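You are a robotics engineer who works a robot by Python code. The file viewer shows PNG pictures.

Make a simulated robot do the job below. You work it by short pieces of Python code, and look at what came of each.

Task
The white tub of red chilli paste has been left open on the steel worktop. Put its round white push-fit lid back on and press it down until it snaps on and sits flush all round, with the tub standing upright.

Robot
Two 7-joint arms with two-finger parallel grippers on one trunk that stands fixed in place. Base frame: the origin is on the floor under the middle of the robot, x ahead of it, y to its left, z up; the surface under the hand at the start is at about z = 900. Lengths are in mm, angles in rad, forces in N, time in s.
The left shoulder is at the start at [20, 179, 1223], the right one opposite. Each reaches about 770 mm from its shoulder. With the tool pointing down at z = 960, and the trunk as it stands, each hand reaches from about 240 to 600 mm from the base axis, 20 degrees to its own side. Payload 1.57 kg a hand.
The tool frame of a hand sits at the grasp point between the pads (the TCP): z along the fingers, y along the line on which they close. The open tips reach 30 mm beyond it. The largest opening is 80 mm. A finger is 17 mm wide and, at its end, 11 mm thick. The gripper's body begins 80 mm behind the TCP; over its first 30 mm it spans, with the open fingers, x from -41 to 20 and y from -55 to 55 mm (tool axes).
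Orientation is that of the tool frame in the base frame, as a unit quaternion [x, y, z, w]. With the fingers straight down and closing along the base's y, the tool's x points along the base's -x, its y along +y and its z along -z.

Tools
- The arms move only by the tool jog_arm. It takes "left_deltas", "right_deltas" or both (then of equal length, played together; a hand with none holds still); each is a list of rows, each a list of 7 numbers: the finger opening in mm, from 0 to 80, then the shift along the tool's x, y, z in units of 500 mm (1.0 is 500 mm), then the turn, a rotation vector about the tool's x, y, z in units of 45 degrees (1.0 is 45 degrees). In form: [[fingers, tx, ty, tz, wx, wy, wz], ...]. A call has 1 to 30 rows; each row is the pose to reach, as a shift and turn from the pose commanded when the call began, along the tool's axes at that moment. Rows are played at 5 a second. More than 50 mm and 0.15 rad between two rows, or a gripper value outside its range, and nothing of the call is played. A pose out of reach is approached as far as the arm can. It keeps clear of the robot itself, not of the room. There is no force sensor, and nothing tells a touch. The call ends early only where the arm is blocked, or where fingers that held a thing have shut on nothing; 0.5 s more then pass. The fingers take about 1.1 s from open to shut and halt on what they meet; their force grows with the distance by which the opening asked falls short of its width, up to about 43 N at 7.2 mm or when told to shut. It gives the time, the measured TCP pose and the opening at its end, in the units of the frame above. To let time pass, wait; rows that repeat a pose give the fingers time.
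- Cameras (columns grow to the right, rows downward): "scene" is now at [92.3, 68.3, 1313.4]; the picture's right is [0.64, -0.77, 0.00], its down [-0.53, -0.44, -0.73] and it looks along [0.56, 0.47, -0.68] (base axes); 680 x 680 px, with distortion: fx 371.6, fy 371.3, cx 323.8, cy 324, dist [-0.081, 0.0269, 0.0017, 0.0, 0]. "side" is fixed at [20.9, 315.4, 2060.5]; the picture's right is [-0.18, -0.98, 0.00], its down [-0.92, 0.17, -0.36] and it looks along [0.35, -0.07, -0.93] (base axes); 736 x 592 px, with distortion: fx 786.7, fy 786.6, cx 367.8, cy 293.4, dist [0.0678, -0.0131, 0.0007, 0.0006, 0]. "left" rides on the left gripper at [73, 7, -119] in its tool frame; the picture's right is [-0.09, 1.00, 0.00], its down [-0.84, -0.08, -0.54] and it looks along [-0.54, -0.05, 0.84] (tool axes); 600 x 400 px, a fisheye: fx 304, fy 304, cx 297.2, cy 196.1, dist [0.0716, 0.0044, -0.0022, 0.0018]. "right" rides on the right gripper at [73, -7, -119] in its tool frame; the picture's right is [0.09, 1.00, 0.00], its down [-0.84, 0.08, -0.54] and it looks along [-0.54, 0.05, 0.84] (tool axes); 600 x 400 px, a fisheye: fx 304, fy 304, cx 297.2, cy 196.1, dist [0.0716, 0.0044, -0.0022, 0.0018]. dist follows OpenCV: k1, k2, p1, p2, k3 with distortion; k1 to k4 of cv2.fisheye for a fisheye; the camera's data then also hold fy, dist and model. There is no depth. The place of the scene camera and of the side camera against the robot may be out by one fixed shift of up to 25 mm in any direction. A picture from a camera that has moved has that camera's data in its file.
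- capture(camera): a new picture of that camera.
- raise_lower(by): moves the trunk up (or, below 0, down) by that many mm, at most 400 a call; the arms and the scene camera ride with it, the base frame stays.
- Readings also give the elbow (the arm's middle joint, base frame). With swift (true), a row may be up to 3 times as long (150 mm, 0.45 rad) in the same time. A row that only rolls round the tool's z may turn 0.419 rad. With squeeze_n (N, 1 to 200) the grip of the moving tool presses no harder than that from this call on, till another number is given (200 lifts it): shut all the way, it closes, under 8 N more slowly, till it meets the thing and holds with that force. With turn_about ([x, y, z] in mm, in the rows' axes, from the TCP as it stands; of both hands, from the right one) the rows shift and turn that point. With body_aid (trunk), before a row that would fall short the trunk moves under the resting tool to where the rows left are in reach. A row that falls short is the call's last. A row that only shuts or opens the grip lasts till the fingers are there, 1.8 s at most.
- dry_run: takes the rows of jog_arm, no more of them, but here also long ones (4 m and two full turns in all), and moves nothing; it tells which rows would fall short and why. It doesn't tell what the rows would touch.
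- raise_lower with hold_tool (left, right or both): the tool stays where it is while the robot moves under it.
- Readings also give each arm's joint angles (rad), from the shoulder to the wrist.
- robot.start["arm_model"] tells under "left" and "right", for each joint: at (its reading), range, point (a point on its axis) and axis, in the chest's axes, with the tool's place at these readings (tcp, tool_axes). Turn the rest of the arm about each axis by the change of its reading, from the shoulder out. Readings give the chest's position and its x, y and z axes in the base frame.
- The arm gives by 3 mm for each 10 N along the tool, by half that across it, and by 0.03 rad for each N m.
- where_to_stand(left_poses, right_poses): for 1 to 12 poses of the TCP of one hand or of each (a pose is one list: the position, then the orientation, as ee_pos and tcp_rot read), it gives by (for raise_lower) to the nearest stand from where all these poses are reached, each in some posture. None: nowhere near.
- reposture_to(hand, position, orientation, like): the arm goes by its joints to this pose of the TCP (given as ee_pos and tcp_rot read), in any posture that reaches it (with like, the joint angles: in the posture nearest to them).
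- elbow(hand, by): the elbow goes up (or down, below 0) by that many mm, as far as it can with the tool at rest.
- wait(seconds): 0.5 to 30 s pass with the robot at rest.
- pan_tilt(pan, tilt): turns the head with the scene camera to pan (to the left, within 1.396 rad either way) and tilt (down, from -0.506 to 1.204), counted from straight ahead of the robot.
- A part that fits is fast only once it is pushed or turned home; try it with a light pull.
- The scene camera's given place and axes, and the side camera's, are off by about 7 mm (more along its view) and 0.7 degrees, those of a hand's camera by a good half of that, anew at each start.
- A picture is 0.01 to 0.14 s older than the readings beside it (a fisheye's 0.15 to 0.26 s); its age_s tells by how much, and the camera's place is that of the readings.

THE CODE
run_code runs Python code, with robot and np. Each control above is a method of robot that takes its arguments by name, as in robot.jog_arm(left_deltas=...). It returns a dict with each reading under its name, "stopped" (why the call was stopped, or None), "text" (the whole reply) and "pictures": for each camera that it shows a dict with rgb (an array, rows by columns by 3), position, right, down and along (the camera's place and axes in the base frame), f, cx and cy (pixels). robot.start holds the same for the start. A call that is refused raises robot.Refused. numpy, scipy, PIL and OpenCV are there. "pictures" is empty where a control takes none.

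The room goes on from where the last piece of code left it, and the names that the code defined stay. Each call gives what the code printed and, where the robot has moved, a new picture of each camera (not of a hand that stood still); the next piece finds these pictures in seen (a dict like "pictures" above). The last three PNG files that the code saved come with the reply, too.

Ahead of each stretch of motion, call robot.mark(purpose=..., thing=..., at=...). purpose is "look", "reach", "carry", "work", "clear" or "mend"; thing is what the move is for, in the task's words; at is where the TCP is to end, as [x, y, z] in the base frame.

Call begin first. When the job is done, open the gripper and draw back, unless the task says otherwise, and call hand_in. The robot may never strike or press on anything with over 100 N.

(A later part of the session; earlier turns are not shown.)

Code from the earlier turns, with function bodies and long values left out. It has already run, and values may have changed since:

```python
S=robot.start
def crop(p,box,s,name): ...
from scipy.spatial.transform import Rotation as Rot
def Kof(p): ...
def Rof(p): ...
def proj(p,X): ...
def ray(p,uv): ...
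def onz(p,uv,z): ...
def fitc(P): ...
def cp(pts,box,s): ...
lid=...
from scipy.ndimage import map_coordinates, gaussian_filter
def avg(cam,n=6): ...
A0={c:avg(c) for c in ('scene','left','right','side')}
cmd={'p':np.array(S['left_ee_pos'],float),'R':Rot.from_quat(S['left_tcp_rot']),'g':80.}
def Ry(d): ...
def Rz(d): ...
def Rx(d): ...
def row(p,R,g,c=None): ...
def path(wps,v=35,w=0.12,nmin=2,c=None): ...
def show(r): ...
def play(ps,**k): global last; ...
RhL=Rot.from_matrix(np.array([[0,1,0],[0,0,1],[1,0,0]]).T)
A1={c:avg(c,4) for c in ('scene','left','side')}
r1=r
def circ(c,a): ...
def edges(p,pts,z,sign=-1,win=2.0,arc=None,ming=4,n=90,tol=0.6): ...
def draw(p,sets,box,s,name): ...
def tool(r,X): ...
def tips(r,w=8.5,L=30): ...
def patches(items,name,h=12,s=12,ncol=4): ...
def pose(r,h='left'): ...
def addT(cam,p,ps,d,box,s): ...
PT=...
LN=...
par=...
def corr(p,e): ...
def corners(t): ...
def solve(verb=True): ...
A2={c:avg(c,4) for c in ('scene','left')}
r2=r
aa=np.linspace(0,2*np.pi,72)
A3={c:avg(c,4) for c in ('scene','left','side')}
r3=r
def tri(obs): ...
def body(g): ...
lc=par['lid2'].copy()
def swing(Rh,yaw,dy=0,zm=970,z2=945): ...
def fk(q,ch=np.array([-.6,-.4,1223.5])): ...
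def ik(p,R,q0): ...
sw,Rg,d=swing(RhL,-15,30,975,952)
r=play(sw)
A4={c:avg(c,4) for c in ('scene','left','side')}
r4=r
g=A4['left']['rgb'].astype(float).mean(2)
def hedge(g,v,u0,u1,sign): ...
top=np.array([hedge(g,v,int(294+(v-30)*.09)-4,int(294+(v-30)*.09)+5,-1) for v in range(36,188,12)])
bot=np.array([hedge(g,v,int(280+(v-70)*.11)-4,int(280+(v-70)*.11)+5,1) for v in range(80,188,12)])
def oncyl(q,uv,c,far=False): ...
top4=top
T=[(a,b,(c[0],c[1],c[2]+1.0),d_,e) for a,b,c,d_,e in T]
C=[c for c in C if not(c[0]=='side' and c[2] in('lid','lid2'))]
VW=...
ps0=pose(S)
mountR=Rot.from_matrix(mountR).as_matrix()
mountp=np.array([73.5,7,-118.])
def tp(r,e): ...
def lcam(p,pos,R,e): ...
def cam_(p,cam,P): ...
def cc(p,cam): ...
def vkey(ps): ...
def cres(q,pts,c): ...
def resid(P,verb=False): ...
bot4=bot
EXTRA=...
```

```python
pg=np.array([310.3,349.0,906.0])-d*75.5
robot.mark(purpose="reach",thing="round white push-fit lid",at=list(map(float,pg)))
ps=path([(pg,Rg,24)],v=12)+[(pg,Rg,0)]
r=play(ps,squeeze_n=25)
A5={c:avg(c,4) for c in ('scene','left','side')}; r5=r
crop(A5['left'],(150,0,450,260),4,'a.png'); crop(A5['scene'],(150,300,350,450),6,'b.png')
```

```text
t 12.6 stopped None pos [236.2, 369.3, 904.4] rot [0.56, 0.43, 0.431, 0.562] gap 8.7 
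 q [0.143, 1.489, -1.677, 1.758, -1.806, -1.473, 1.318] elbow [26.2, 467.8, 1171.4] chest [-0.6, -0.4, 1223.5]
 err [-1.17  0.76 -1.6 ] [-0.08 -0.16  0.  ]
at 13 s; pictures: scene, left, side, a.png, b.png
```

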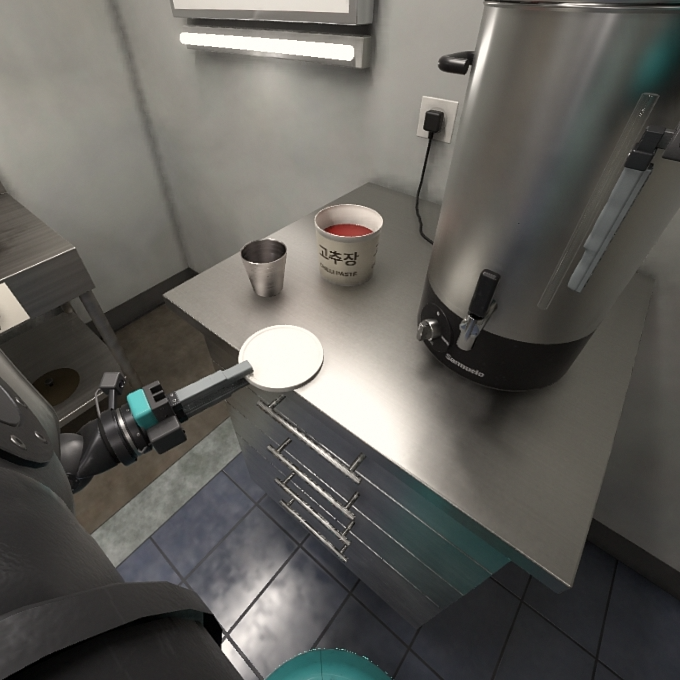

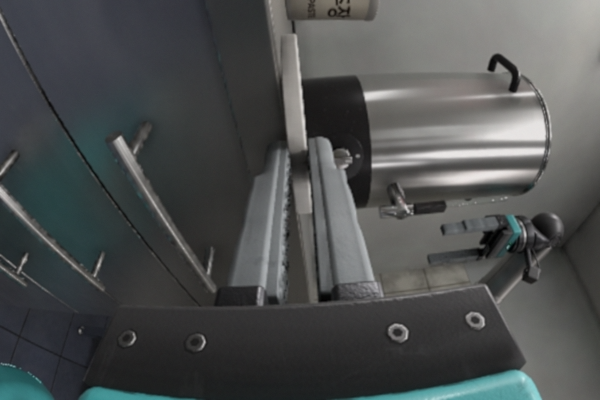

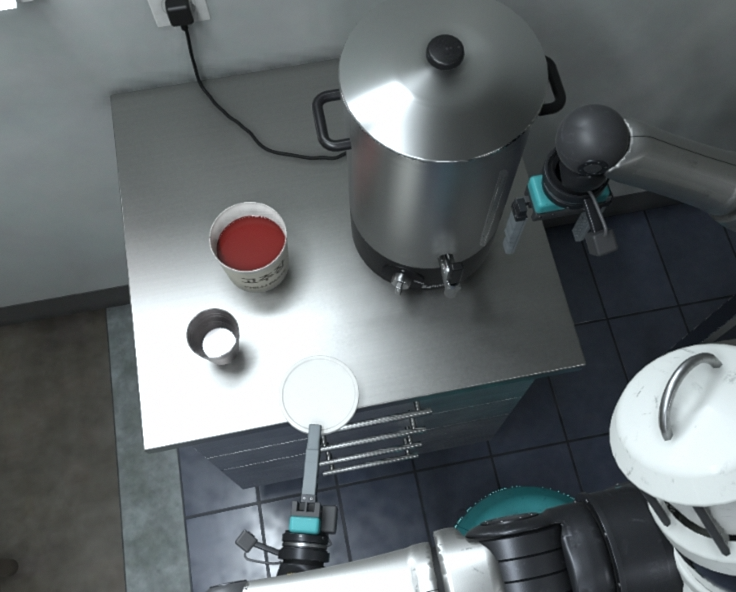

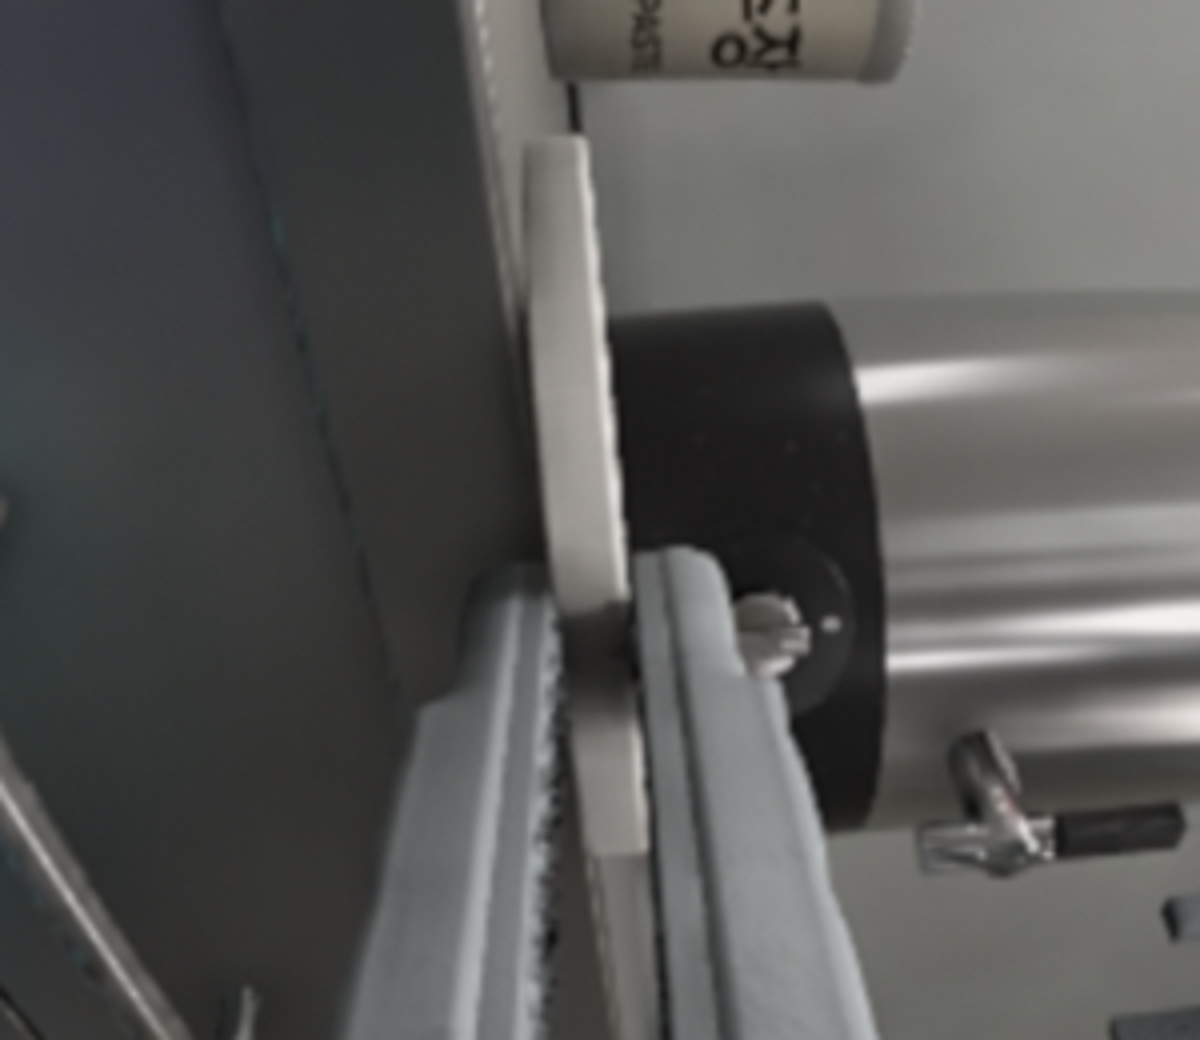

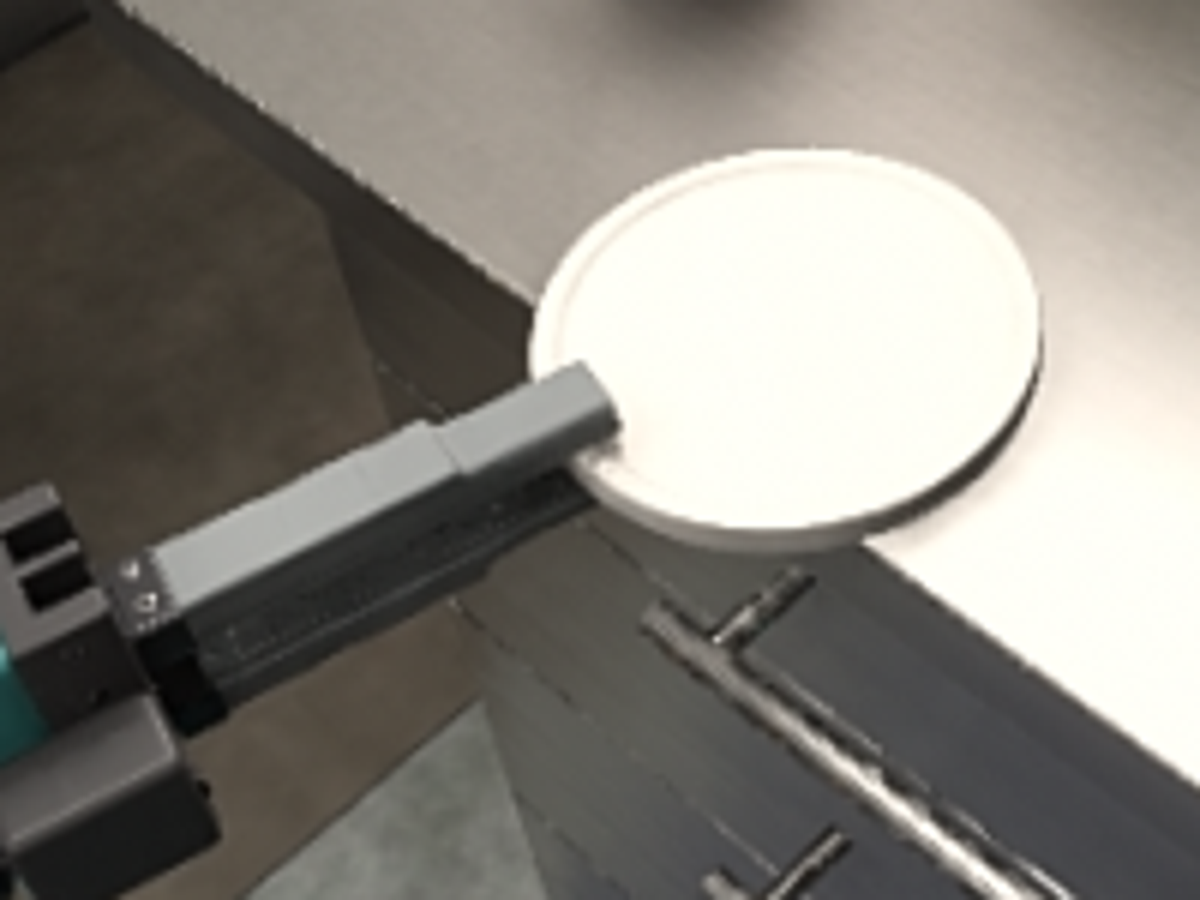

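```python
cupS=cp([(105,365),(150,315),(310,310),(333,350),(290,400),(200,421),(130,403)],(220,180),5)
cupD=np.array([(187,335),(213,309),(239,332),(200,312),(232,317),(190,347)])
for z in (975,985,995): print(z,fitc(onz(cc(A0['scene'],'scene'),cupS,z)),fitc(onz(cc(A4['side'],'side'),cupD,z)))
YAW=8; Rp=Rz(YAW)*RhL; dp=Rp.apply([0,0,1])
tc=np.array([536.5,409,1002.4])
ps=path([(pg+[1,0,30],Rg,0),((268,366,1010),Rz(-6)*RhL,0),((335,381,1042),Rz(5)*RhL,0)],v=22)
print(robot.dry_run(left_deltas=[row(*x) for x in ps+[(tc-dp*76+[0,0,20],Rz(YAW)*Ry(10)*RhL,0)]])['text'])
robot.mark(purpose="carry",thing="round white push-fit lid",at=list(map(float,tc-dp*75+[0,0,20])))
r=play(ps)
A6={c:avg(c,4) for c in ('scene','left','side')}; r6=r
crop(A6['left'],(100,0,400,260),4,'a.png'); crop(A6['scene'],(200,170,400,320),6,'b.png')
```

```text
975 [411.  479.2  36.5   0.6] [409.1 479.1  36.5   0.8]
985 [400.8 466.7  35.4   0.6] [405.4 477.7  36.1   0.8]
995 [390.6 454.2  34.2   0.6] [401.7 476.3  35.8   0.8]
every row is in reach
t 15.2 stopped None pos [335.5, 378.7, 1041.4] rot [0.476, 0.521, 0.522, 0.479] gap 8.7 
 q [0.332, 1.801, -1.407, 2.311, -1.206, -1.213, 0.981] elbow [11.7, 467.0, 1263.4] chest [-0.6, -0.4, 1223.5]
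 err [ 0.5 -2.3 -0.6] [-0.1  -0.23  0.04]
at 15 s; pictures: scene, left, side, a.png, b.png
```

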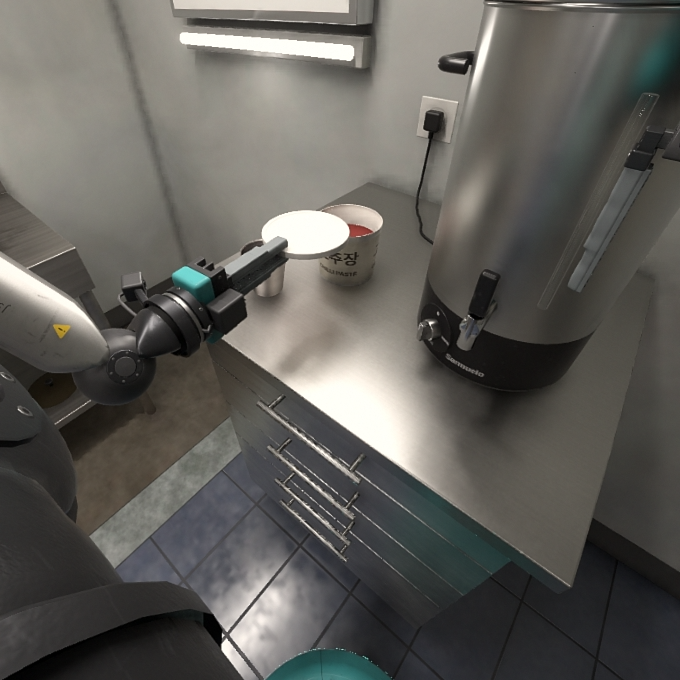

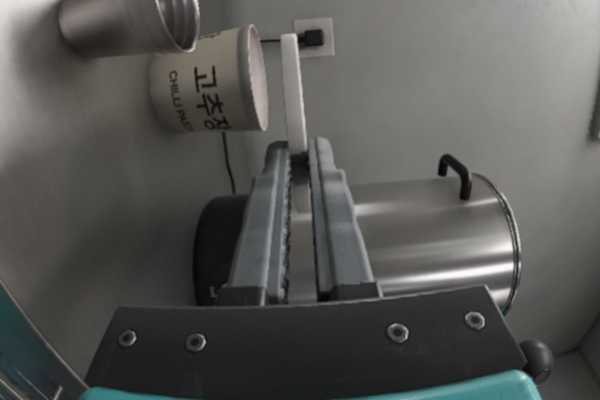

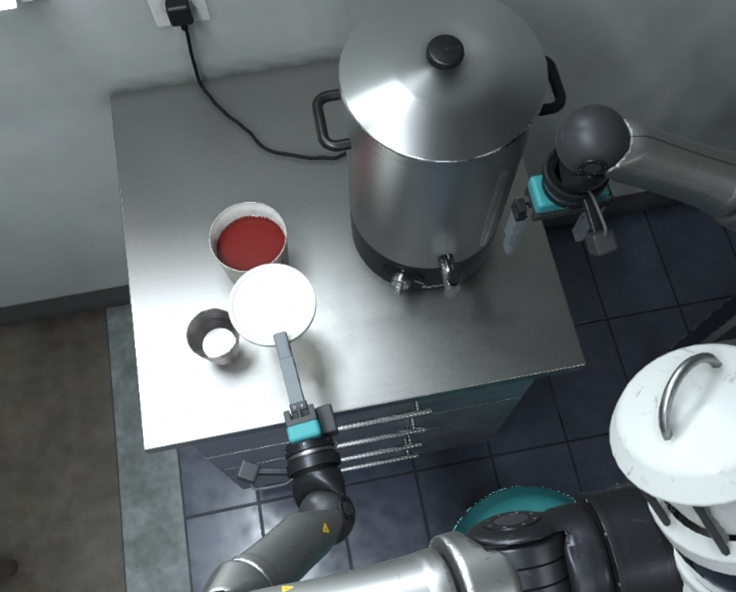

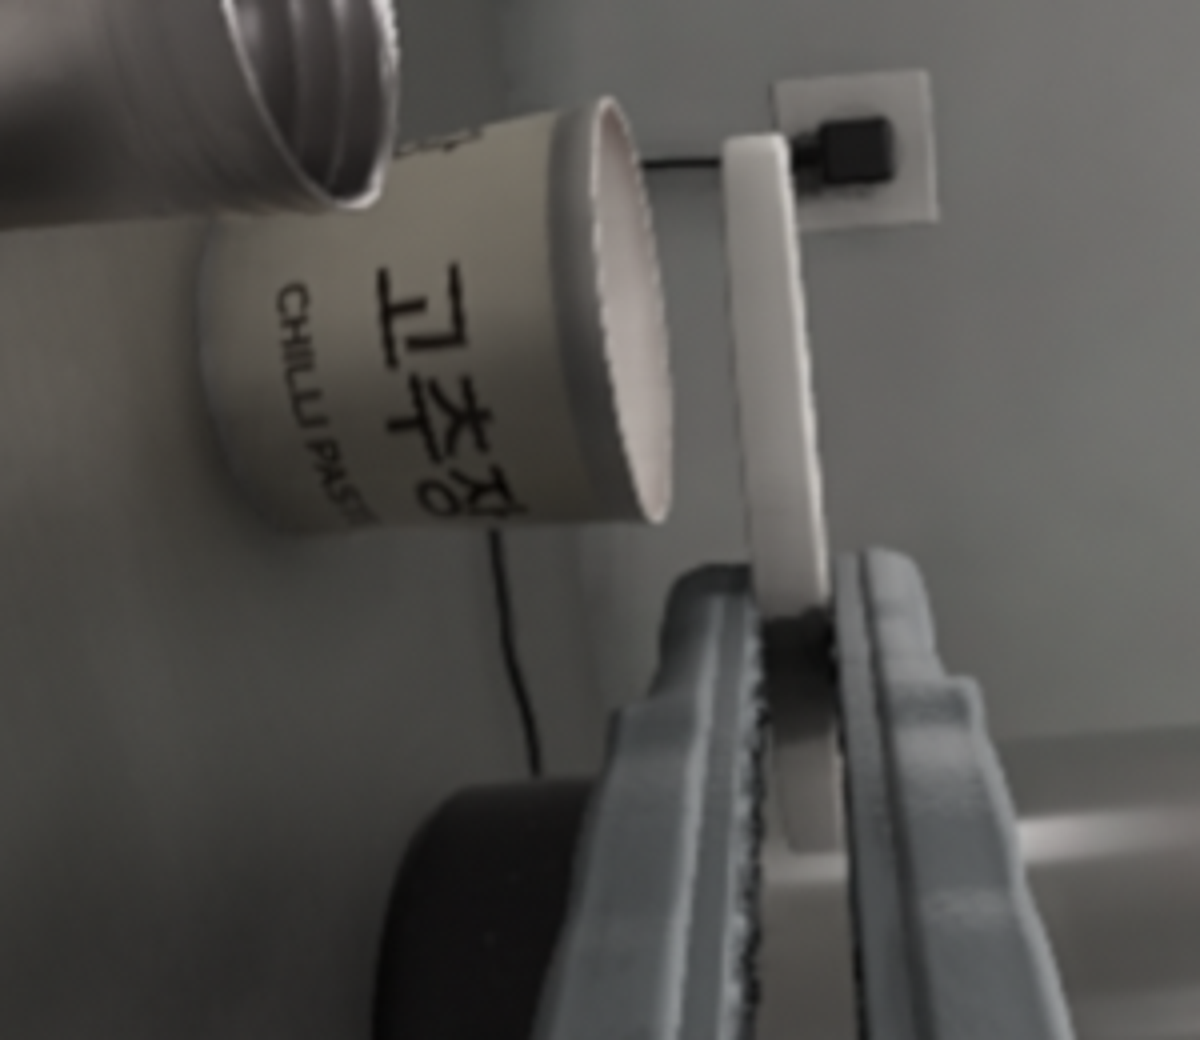

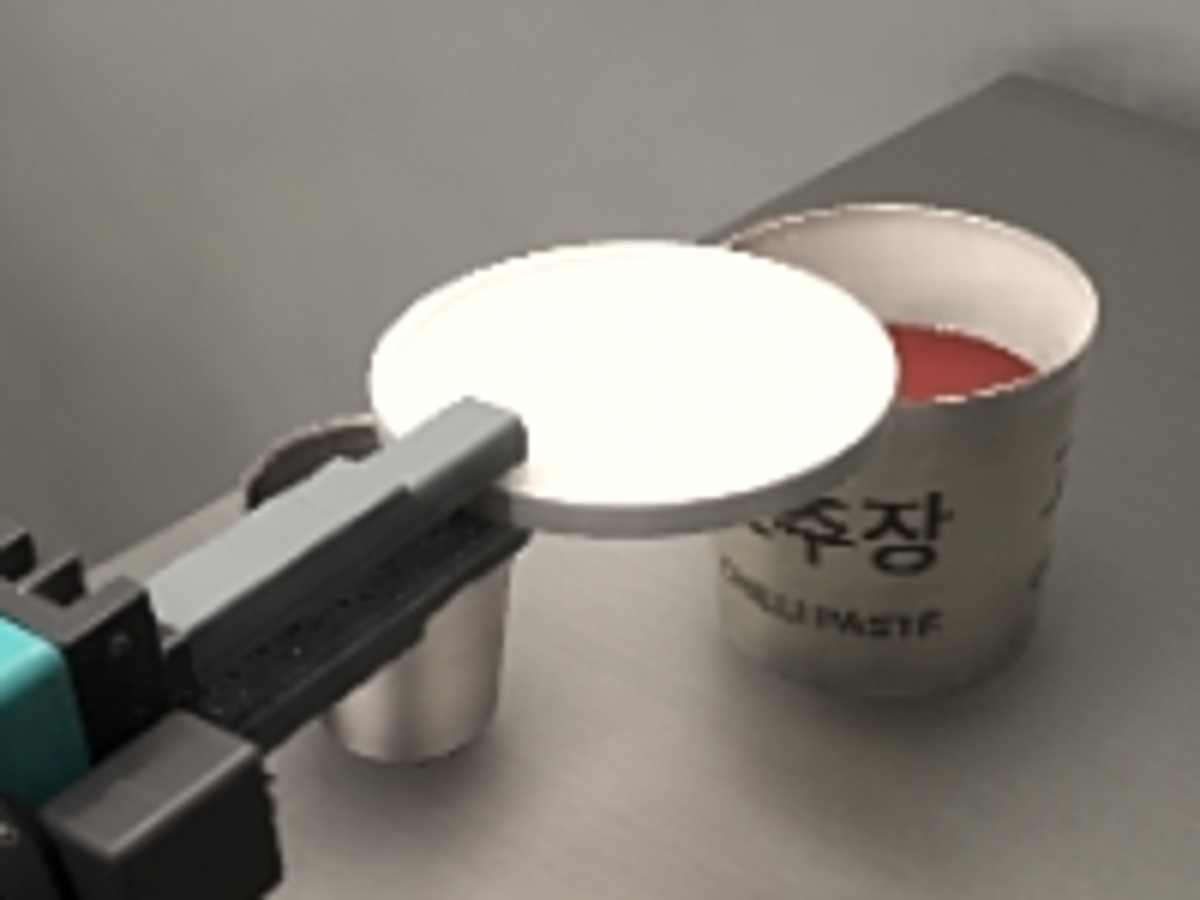

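```python
VW[id(A5['left'])]=('v5',r5); VW[id(A6['left'])]=('v6',r6); par['v5']=np.zeros(6); par['v6']=np.zeros(6)
C.append(('left',A6['left'],'rim',cp([(607,95),(634,125),(656,220),(670,340),(673,450),(657,523),(634,480),(614,385),(598,270),(591,170)],(100,0),4)))
par['hl']=np.array([0,4.5,76.5,59.])
def held(pos,R,h,rad,a,y=None): return pos+R.apply(np.c_[h[0]+rad*np.sin(a),np.full(len(a),h[1] if y is None else y),h[2]+rad*np.cos(a)])
def curv(u,pts):
    k=np.argmin(((pts[:,None]-u[None,:-1])**2).sum(2),1)
    t=u[k+1]-u[k]; t/=np.linalg.norm(t,axis=1)[:,None]; n=np.c_[t[:,1],-t[:,0]]; n*=np.sign(((u[k]-u.mean(0))*n).sum(1))[:,None]; return ((pts-u[k])*n).sum(1)
a361=np.linspace(0,2*np.pi,361)
e6s=edges(cc(A6['scene'],'scene'),cp([(368,375),(470,275),(640,240),(810,275),(898,370),(810,462),(640,505)],(200,170),6),1046,arc=(-155,155))
e6d=edges(cc(A6['side'],'side'),np.array([(229,305),(272,264),(316,302),(265,345),(243,274)]),1046,arc=(-160,165))
def tang(q,uv,c):  # horizontal distance of a ray from an axis
    v=ray(q,[uv])[0][:2]; v/=np.linalg.norm(v); o=c[:2]-q['position'][:2]; return abs(v[0]*o[1]-v[1]*o[0])
def ex6(P):
    o=[]; pos,R=tp(r6,P['v6']); X=held(pos,R,P['hl'],P['lid'][3],a361)
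    for cam,e in (('scene',e6s),('side',e6d)): o+=list((curv(proj(cam_(A6[cam],cam,P),X),e)-P['bias'][0])/.3*np.sqrt(6/len(e)))
    c=pos+R.apply(P['hl'][:3]); q=cam_(A6['left'],'left',P)
    o+=[(tang(q,uv,c)-P['hl'][3])/.3 for uv in cp([(752,135),(815,852)],(100,0),4)]
    p5,R5=tp(r5,P['v5']); o+=list((p5+R5.apply(P['hl'][:3])-P['lid2'][:3])/[.2,.2,.6])
    q=cam_(A4['left'],'left',P); o+=[(tang(q,uv,P['lid2'])-P['hl'][3])/.3 for uv in cp([(165,180),(250,1148)],(260,0),6)]
    o+=[(tang(q,cp([(635,119)],(260,0),6)[0],P['rim'])-P['rim'][3])/.8,(tang(cam_(A5['left'],'left',P),cp([(880,82)],(150,0),4)[0],P['rim'])-P['rim'][3])/.8]
    return np.array(o)
EXTRA.append(ex6)
solve(False); print(ex6(par)[-9:])
pos,R=tp(r6,par['v6'])
draw(A6['left'],[proj(cc(A6['left'],'left'),circ(par['rim'],aa)),proj(cc(A6['left'],'left'),held(pos,R,par['hl'],par['hl'][3],aa))],(200,0,340,230),5,'a.png')
draw(A6['side'],[proj(cc(A6['side'],'side'),circ(par['rim'],aa)),proj(cc(A6['side'],'side'),held(pos,R,par['hl'],par['lid'][3],aa)),e6d],(190,190,340,370),6,'b.png')
```

```text
cost 90.07709818971598
scene [-13.56  12.24  13.66  -0.42  -0.32  -0.12] +- [0.58 0.46 0.89 0.05 0.06 0.1 ]
side [-7.82 10.57 21.61  0.17 -0.17  0.65] +- [1.83 1.91 1.98 0.09 0.09 0.11]
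left [-0.97  4.42  2.71 -0.1  -0.16  0.2 ] +- [0.32 0.33 0.6  0.09 0.1  0.11]
right [ 0.31 -4.66 -2.74  0.06  0.11  0.08] +- [0.41 0.54 0.89 0.13 0.11 0.08]
lid [370.56 350.27 908.67  57.99] +- [0.41 0.29 0.42 0.21]
rim [ 537.07  408.31 1002.12   56.14] +- [0.54 0.39 0.49 0.26]
tab [281.02 608.5  -48.93 897.35 899.58  -0.03] +- [0.57 0.88 0.85 1.89 0.62 0.11]
wL [ 8.02 29.87] +- [0.11 0.42]
lid2 [311.14 348.98 908.68  58.02] +- [0.41 0.31 0.41 0.21]
v0 [ 0.19  0.52 -0.15  0.09  0.07 -0.  ] +- [0.42 0.47 0.37 0.1  0.1  0.1 ]
v1 [-0.85  0.77 -0.33  0.05  0.13 -0.09] +- [0.38 0.33 0.38 0.12 0.12 0.12]
v2 [ 1.44  0.58  0.24  0.03 -0.06 -0.04] +- [0.37 0.32 0.36 0.13 0.12 0.13]
v3 [-0.54 -0.76  0.01 -0.03  0.03  0.03] +- [0.41 0.36 0.4  0.13 0.13 0.13]
v4 [-0.29 -1.09 -0.16 -0.03  0.01 -0.09] +- [0.44 0.39 0.44 0.13 0.13 0.11]
bias [0.53] +- [0.11]
gap [0.54] +- [0.29]
v5 [ 0.67 -0.62  0.39 -0.01 -0.02 -0.01] +- [0.42 0.41 0.5  0.13 0.13 0.11]
v6 [-0.94  0.73 -0.21 -0.04  0.16 -0.08] +- [0.45 0.4  0.44 0.11 0.06 0.12]
hl [ 0.26  3.23 76.76 59.33] +- [0.29 0.44 0.54 0.22]
[-1.07  0.22 -0.35  0.42 -0.65  1.26 -0.41  0.52  0.29]
at 15 s; pictures: a.png, b.png
```

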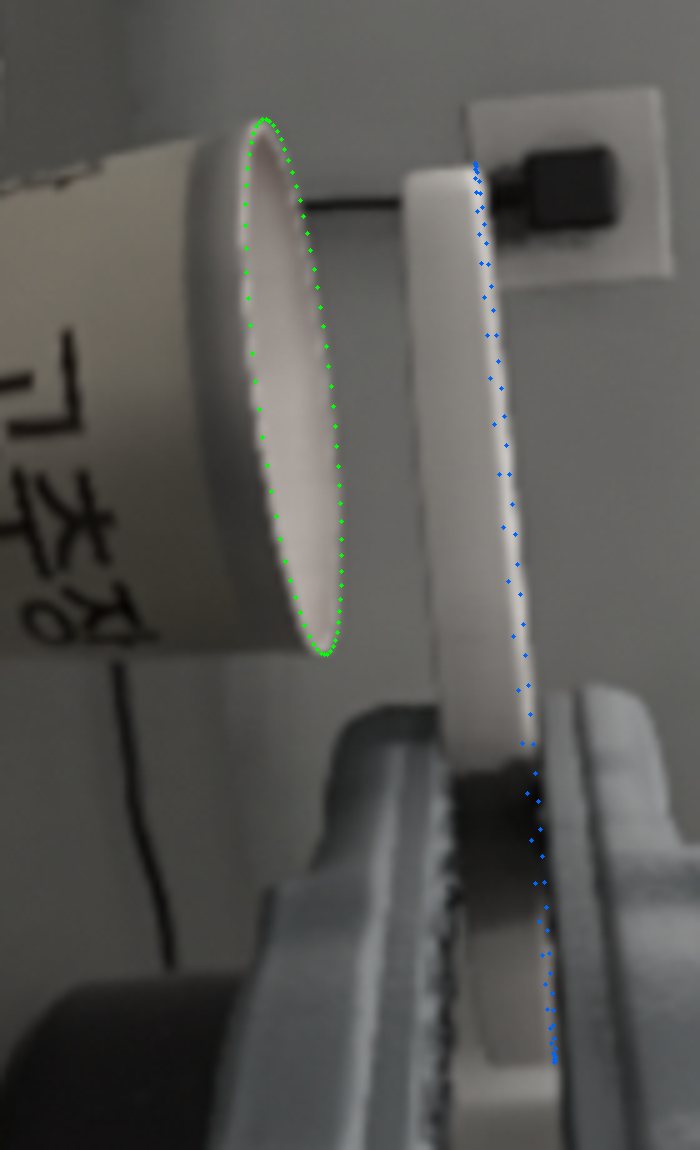

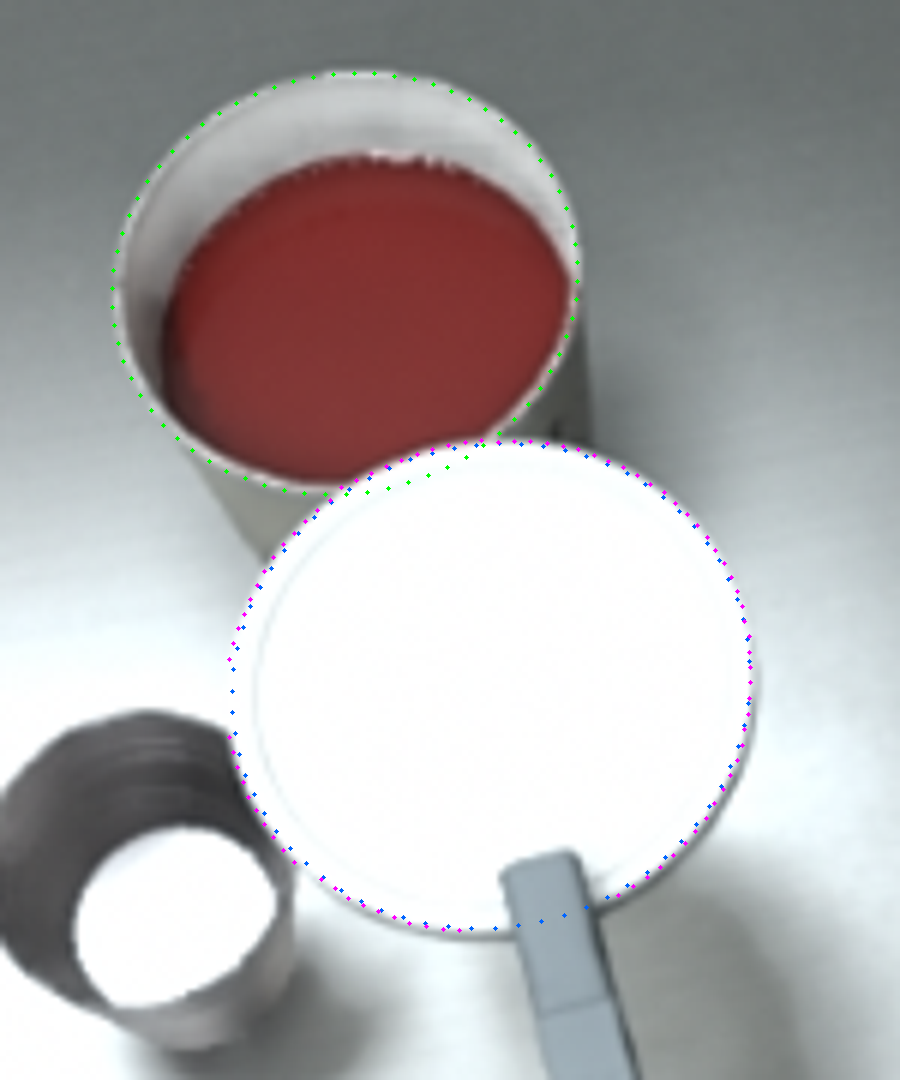

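```python
tc=np.array([537.1,408.3,1002.4]); TH=10
Rt=Rz(YAW)*Ry(TH)*RhL
pf=tc-dp*72.9+[0,0,24.5]-Rp.apply([.3,0,0])+[0,0.5,1.0]
robot.mark(purpose="carry",thing="round white push-fit lid",at=list(map(float,pf)))
ps=path([(pf-dp*30+[0,0,16],Rz(YAW)*Ry(7.5)*RhL,0),(pf+[0,0,9],Rt,0)],v=18)
print(robot.dry_run(left_deltas=[row(*x) for x in ps])['text'])
r=play(ps)
A7={c:avg(c,4) for c in ('scene','left','side')}; r7=r
VW[id(A7['left'])]=('v7',r7)
pos,R=tp(r7,np.zeros(6))
def ov(A,cam,box,s,name,pos,R):
    q=cc(A[cam],cam); draw(A[cam],[proj(q,circ(par['rim'],aa)),proj(q,held(pos,R,par['hl'],par['lid'][3],aa))],box,s,name)
ov(A7,'left',(220,0,360,230),5,'a.png',pos,R); ov(A7,'scene',(280,175,400,275),10,'b.png',pos,R); ov(A7,'side',(190,180,310,300),8,'c.png',pos,R)
```

```text
every row is in reach
t 17.6 stopped None pos [466.9, 399.0, 1035.4] rot [0.504, 0.577, 0.484, 0.423] gap 8.7 
 q [0.51, 1.553, -1.059, 2.039, -0.588, -0.714, 0.534] elbow [48.2, 471.5, 1205.5] chest [-0.5, -0.3, 1223.5]
 err [ 1.95  0.64 -1.5 ] [-0.02  0.   -0.29]
at 18 s; pictures: scene, left, side, a.png, b.png, c.png
```

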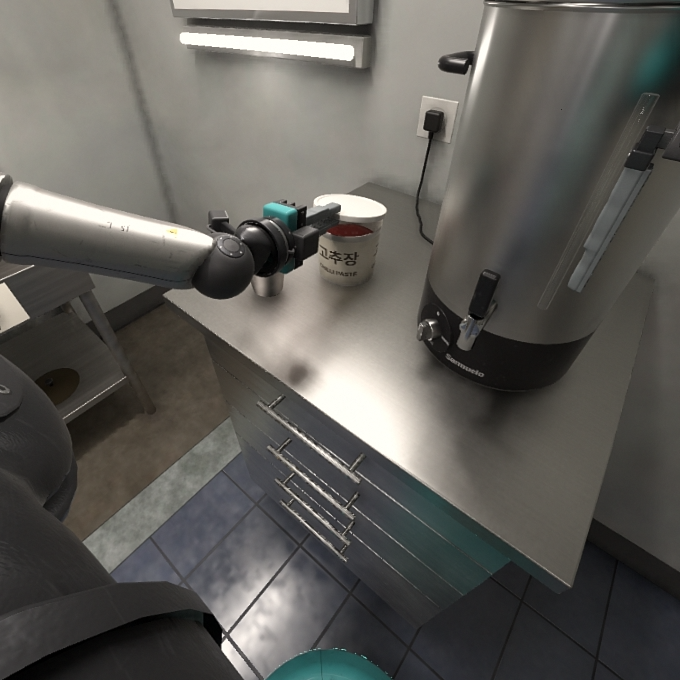

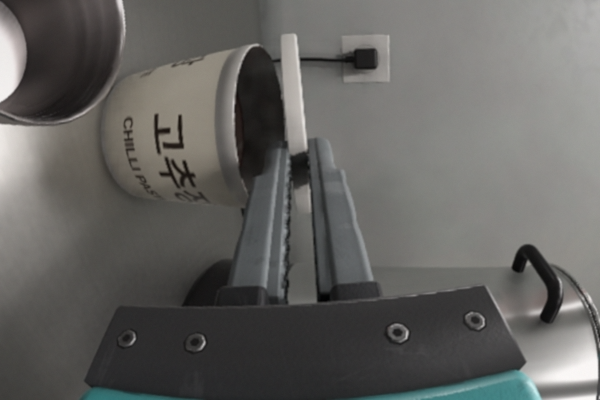

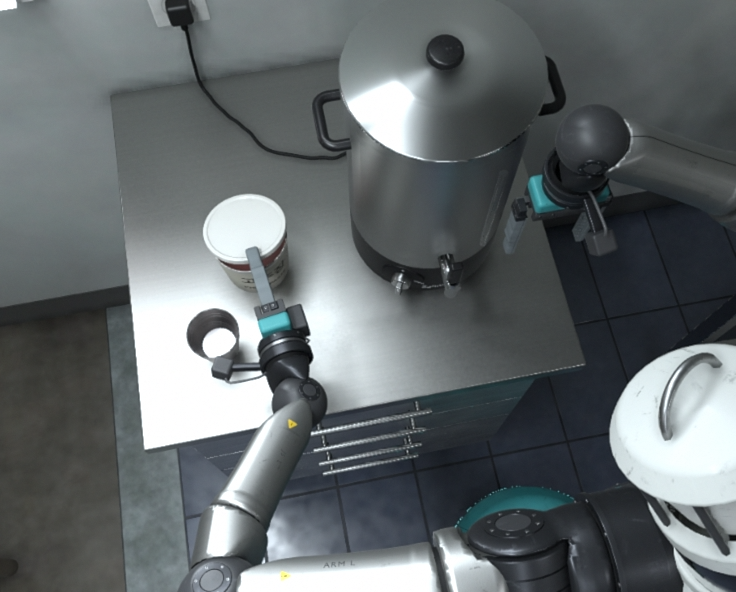

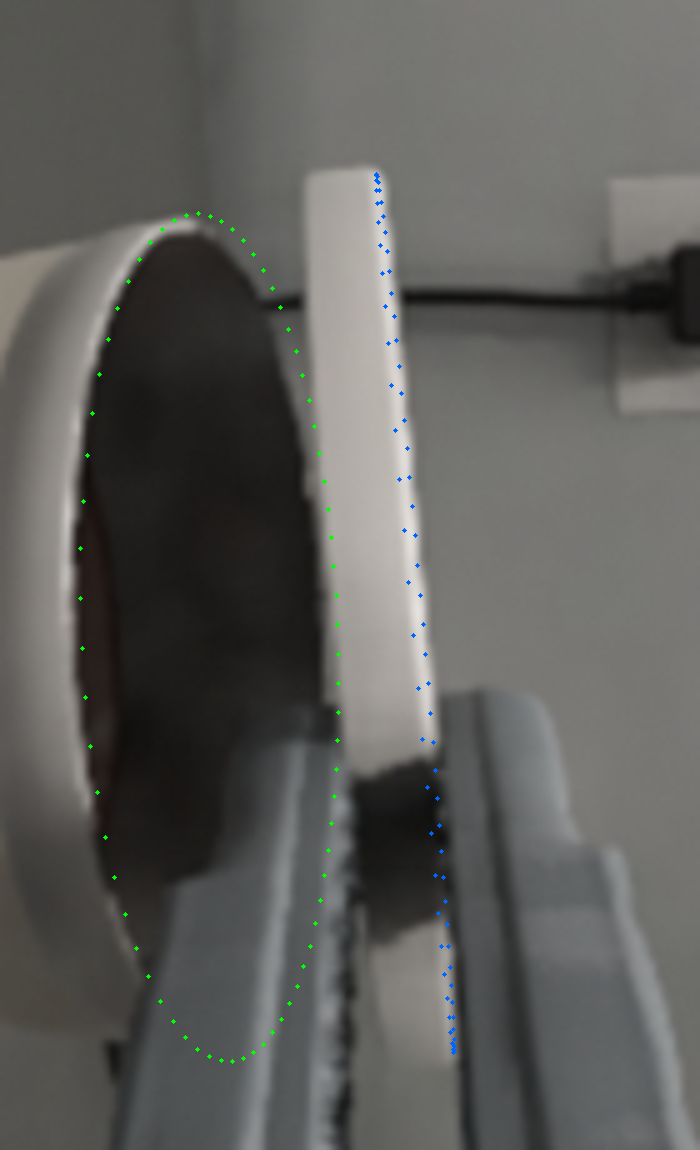

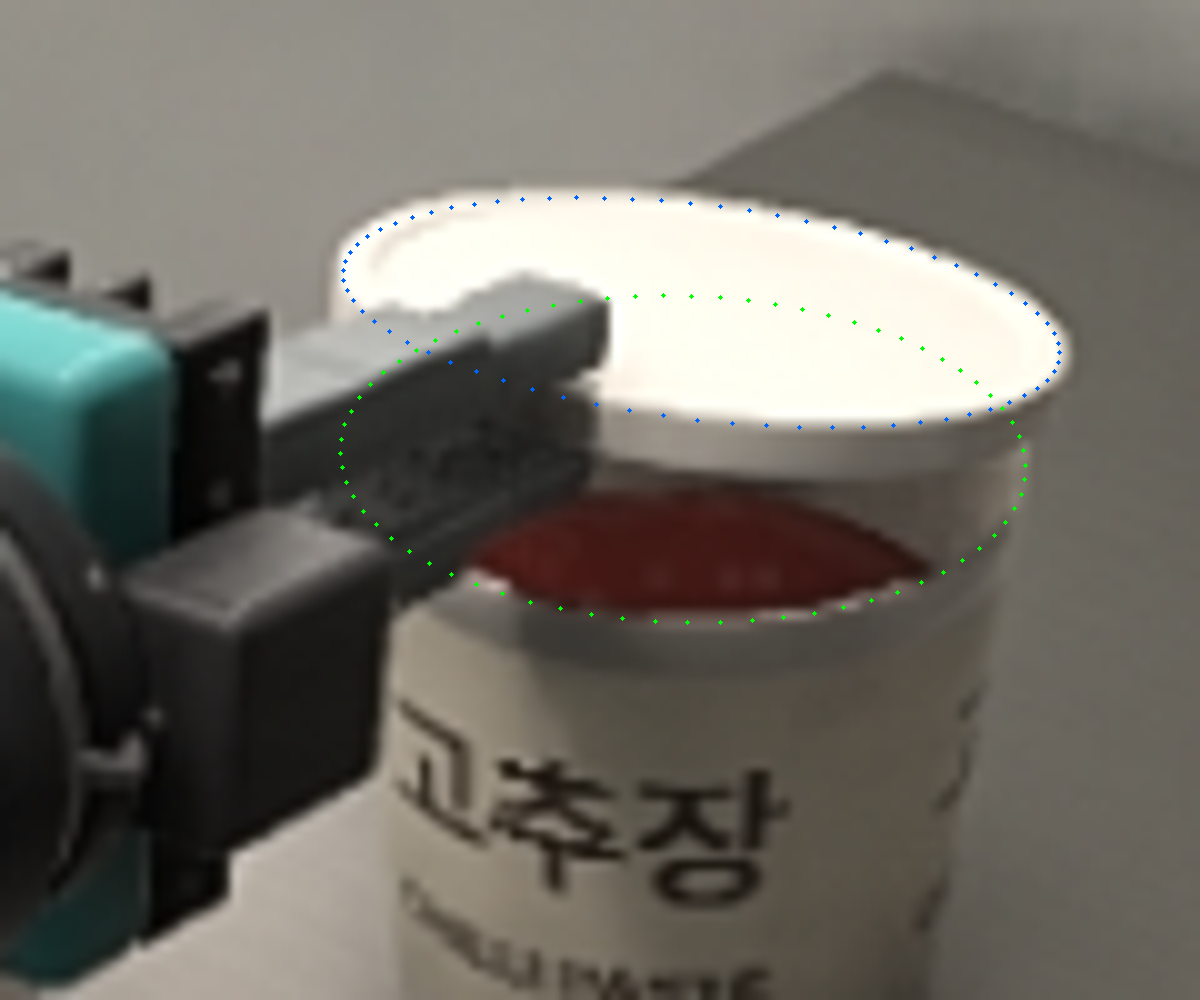

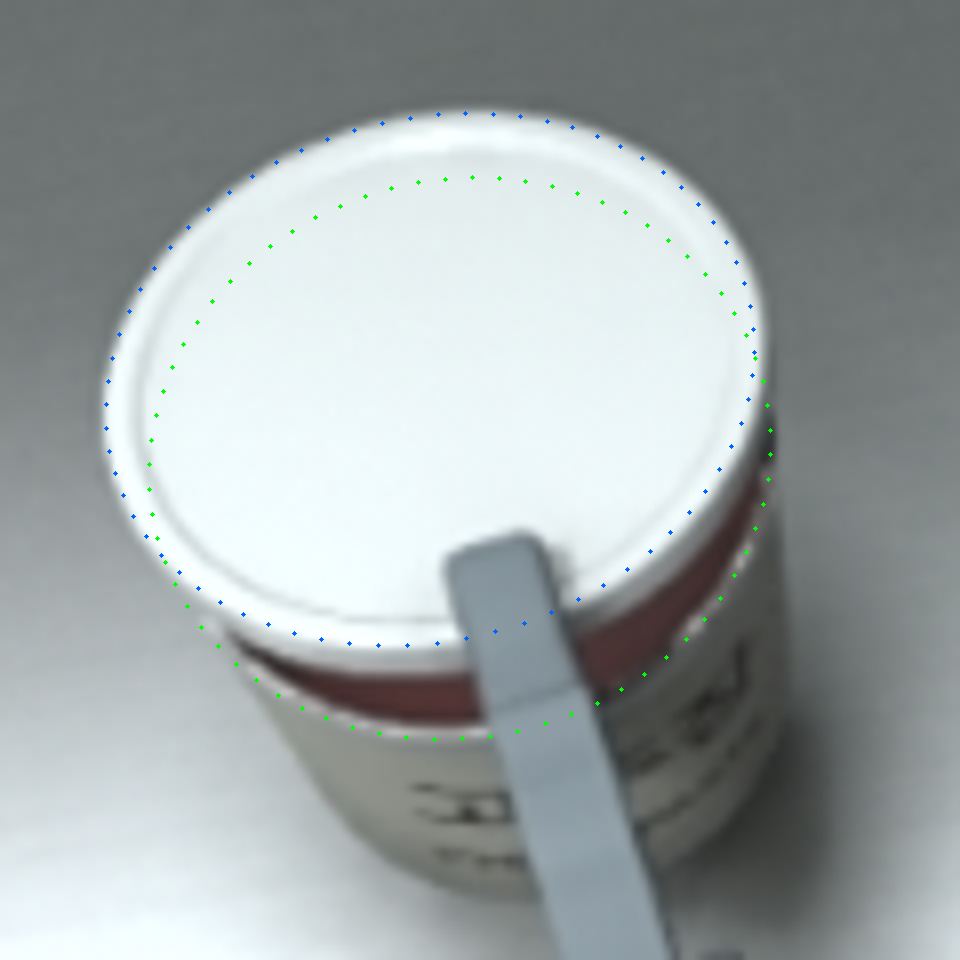

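```python
def edges_curve(p,u,sign=-1,win=2.,ming=5):
    g=p['rgb'].astype(float).mean(2); t=np.gradient(u,axis=0); n=np.c_[t[:,1],-t[:,0]]; n/=np.linalg.norm(n,axis=1)[:,None]; n*=np.sign(np.median(((u-u.mean(0))*n).sum(1)))
    s=np.arange(-win,win+.01,.1); out=[]
    for ui,ni in zip(u,n):
        def sm(d): q=ui+(s+d)[:,None]*ni; return map_coordinates(g,[q[:,1],q[:,0]],order=1)
        d=sign*(sm(.7)-sm(-.7)); k=d.argmax()
        if d[k]>ming and 0<k<len(s)-1: w=np.clip(d-.7*d[k],0,None); out.append(ui+(w@s/w.sum())*ni)
    return np.array(out)
par['v7']=np.zeros(6)
e7={cam:edges_curve(A7[cam],proj(cc(A7[cam],cam),held(pos,R,par['hl'],58.7,np.radians(np.linspace(-160,lim,60))))) for cam,lim in (('scene',110),('side',160))}
C.append(('left',A7['left'],'rim',cp([(185,217),(130,255),(92,350),(68,480),(62,600),(72,730),(90,850),(125,965)],(220,0),5)))
inner7=cp([(200,235),(250,278),(283,360),(305,480),(321,600),(324,690),(150,243),(105,340),(80,490),(76,600),(83,740)],(220,0),5)
par['ri']=np.array([54.3,0.3])
def ex7(P):
    o=[]; pos,R=tp(r7,P['v7']); X=held(pos,R,P['hl'],P['lid'][3],a361)
    for cam,e in e7.items(): o+=list((curv(proj(cam_(A7[cam],cam,P),X),e)-P['bias'][0])/.3*np.sqrt(6/len(e)))
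    o+=list(cres(cam_(A7['left'],'left',P),inner7,[P['rim'][0],P['rim'][1],P['rim'][2]+P['ri'][1],P['ri'][0]])/.5)+[(P['ri'][1]-.3)/.4]
    return np.array(o)
EXTRA.append(ex7); solve(False)
pos,R=tp(r7,par['v7']); lat=Rp.apply([1,0,0])
def rel(X): X=np.array(X)-par['rim'][:3]; return np.array([X@dp,X@lat,X[2]])
h=par['hl']
print('tcp',rel(pos),'far inner bottom',rel(pos+R.apply([h[0],-4.8,h[2]+57.3])),'centre',rel(pos+R.apply([h[0],-4.8,h[2]])),'finger',rel(pos+R.apply([0,-15.6,20])))
print('act-cmd',pos-cmd['p'])
ov(A7,'left',(220,0,360,230),5,'a.png',pos,R)
```

```text
cost 114.9258704356729
scene [-13.4   13.21  14.28  -0.37  -0.31  -0.16] +- [1.05 0.81 0.86 0.08 0.11 0.08]
side [-8.11 10.1  21.02  0.16 -0.16  0.57] +- [1.07 1.28 1.84 0.06 0.05 0.09]
left [-1.02  4.    2.75 -0.17 -0.13  0.14] +- [0.29 0.37 0.55 0.1  0.09 0.1 ]
right [ 0.48 -4.91 -2.5   0.05  0.05  0.08] +- [0.4  0.45 0.85 0.1  0.1  0.07]
lid [370.78 350.16 908.04  58.1 ] +- [0.35 0.29 0.38 0.19]
rim [ 537.36  408.23 1001.48   56.17] +- [0.47 0.37 0.4  0.22]
tab [281.12 608.46 -49.09 897.79 899.07   0.01] +- [0.54 0.85 0.83 1.73 0.6  0.1 ]
wL [ 8.04 30.3 ] +- [0.11 0.39]
lid2 [311.35 348.81 908.05  58.13] +- [0.36 0.31 0.38 0.19]
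v0 [ 0.22  0.33 -0.5   0.09  0.1  -0.04] +- [0.43 0.45 0.44 0.09 0.1  0.09]
v1 [-0.77  0.75 -0.42  0.05  0.13 -0.09] +- [0.36 0.33 0.37 0.12 0.12 0.12]
v2 [ 1.55  0.54  0.12  0.03 -0.07 -0.04] +- [0.35 0.32 0.35 0.12 0.12 0.13]
v3 [-0.51 -0.82 -0.07 -0.04  0.03  0.04] +- [0.4  0.35 0.39 0.13 0.13 0.13]
v4 [-0.41 -1.18 -0.64 -0.03  0.03 -0.08] +- [0.44 0.39 0.42 0.13 0.13 0.11]
bias [0.49] +- [0.1]
gap [0.63] +- [0.29]
v5 [ 0.77 -0.62  0.47 -0.02 -0.02 -0.  ] +- [0.4  0.39 0.48 0.13 0.13 0.11]
v6 [-0.6   1.05 -0.36 -0.05  0.28 -0.12] +- [0.38 0.36 0.39 0.11 0.1  0.11]
hl [ 0.11  2.43 76.89 59.35] +- [0.27 0.32 0.44 0.21]
v7 [-0.54  0.14  1.19 -0.06 -0.04  0.01] +- [0.43 0.38 0.38 0.1  0.1  0.13]
ri [54.26 -0.03] +- [0.28 0.16]
tcp [-71.57   0.88  35.11] far inner bottom [59.75  0.3   7.15] centre [ 3.32  0.59 17.07] finger [-54.58   0.77  16.28]
act-cmd [ 1.41  0.78 -0.31]
at 18 s; pictures: a.png
```

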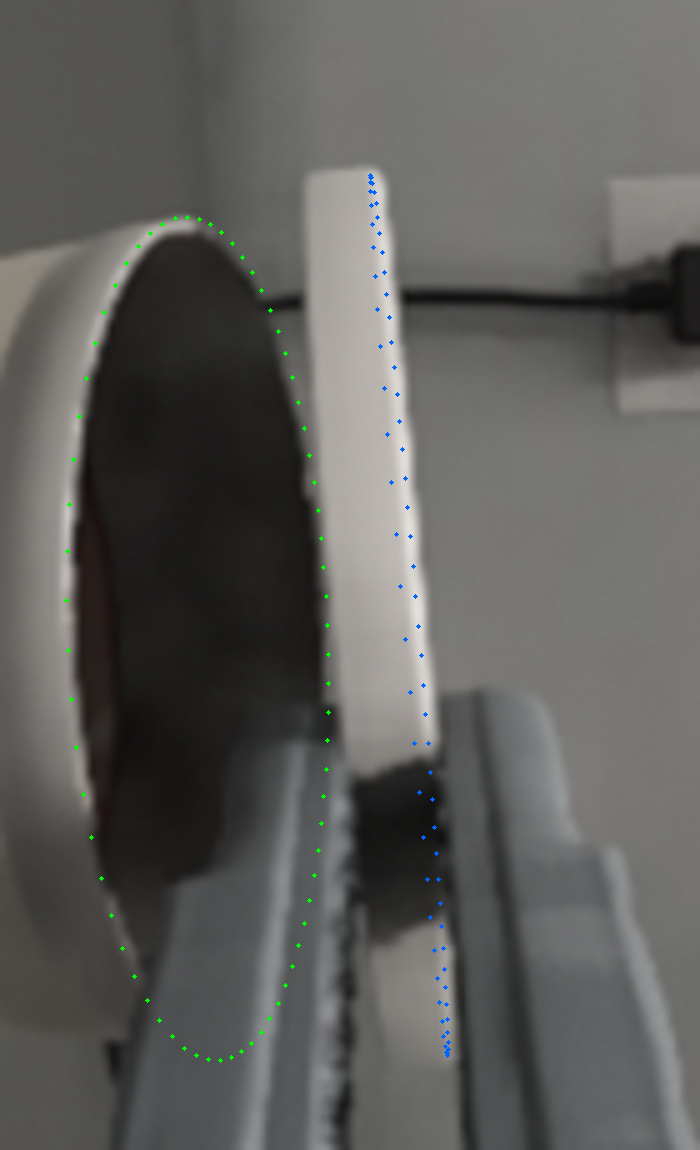

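```python
p8=cmd['p']-dp*1.3-lat*.4+[0,0,-10]
robot.mark(purpose="carry",thing="round white push-fit lid",at=list(map(float,p8)))
r=play(path([(p8,Rt,0)],v=5))
A8={c:avg(c,4) for c in ('scene','left','side')}; r8=r
VW[id(A8['left'])]=('v8',r8)
pos,R=tp(r8,np.zeros(6))
ov(A8,'left',(220,0,360,230),5,'a.png',pos,R); ov(A8,'scene',(280,175,400,275),10,'b.png',pos,R); ov(A8,'side',(190,180,310,300),8,'c.png',pos,R)
```

```text
t 18.8 stopped None pos [463.7, 397.1, 1028.5] rot [0.502, 0.576, 0.485, 0.425] gap 8.7 
 q [0.492, 1.543, -1.072, 2.028, -0.635, -0.728, 0.571] elbow [48.8, 469.7, 1201.3] chest [-0.5, -0.6, 1223.5]
 err [-0.02 -0.68  1.6 ] [-0.11 -0.35 -0.27]
at 19 s; pictures: scene, left, side, a.png, b.png, c.png
```

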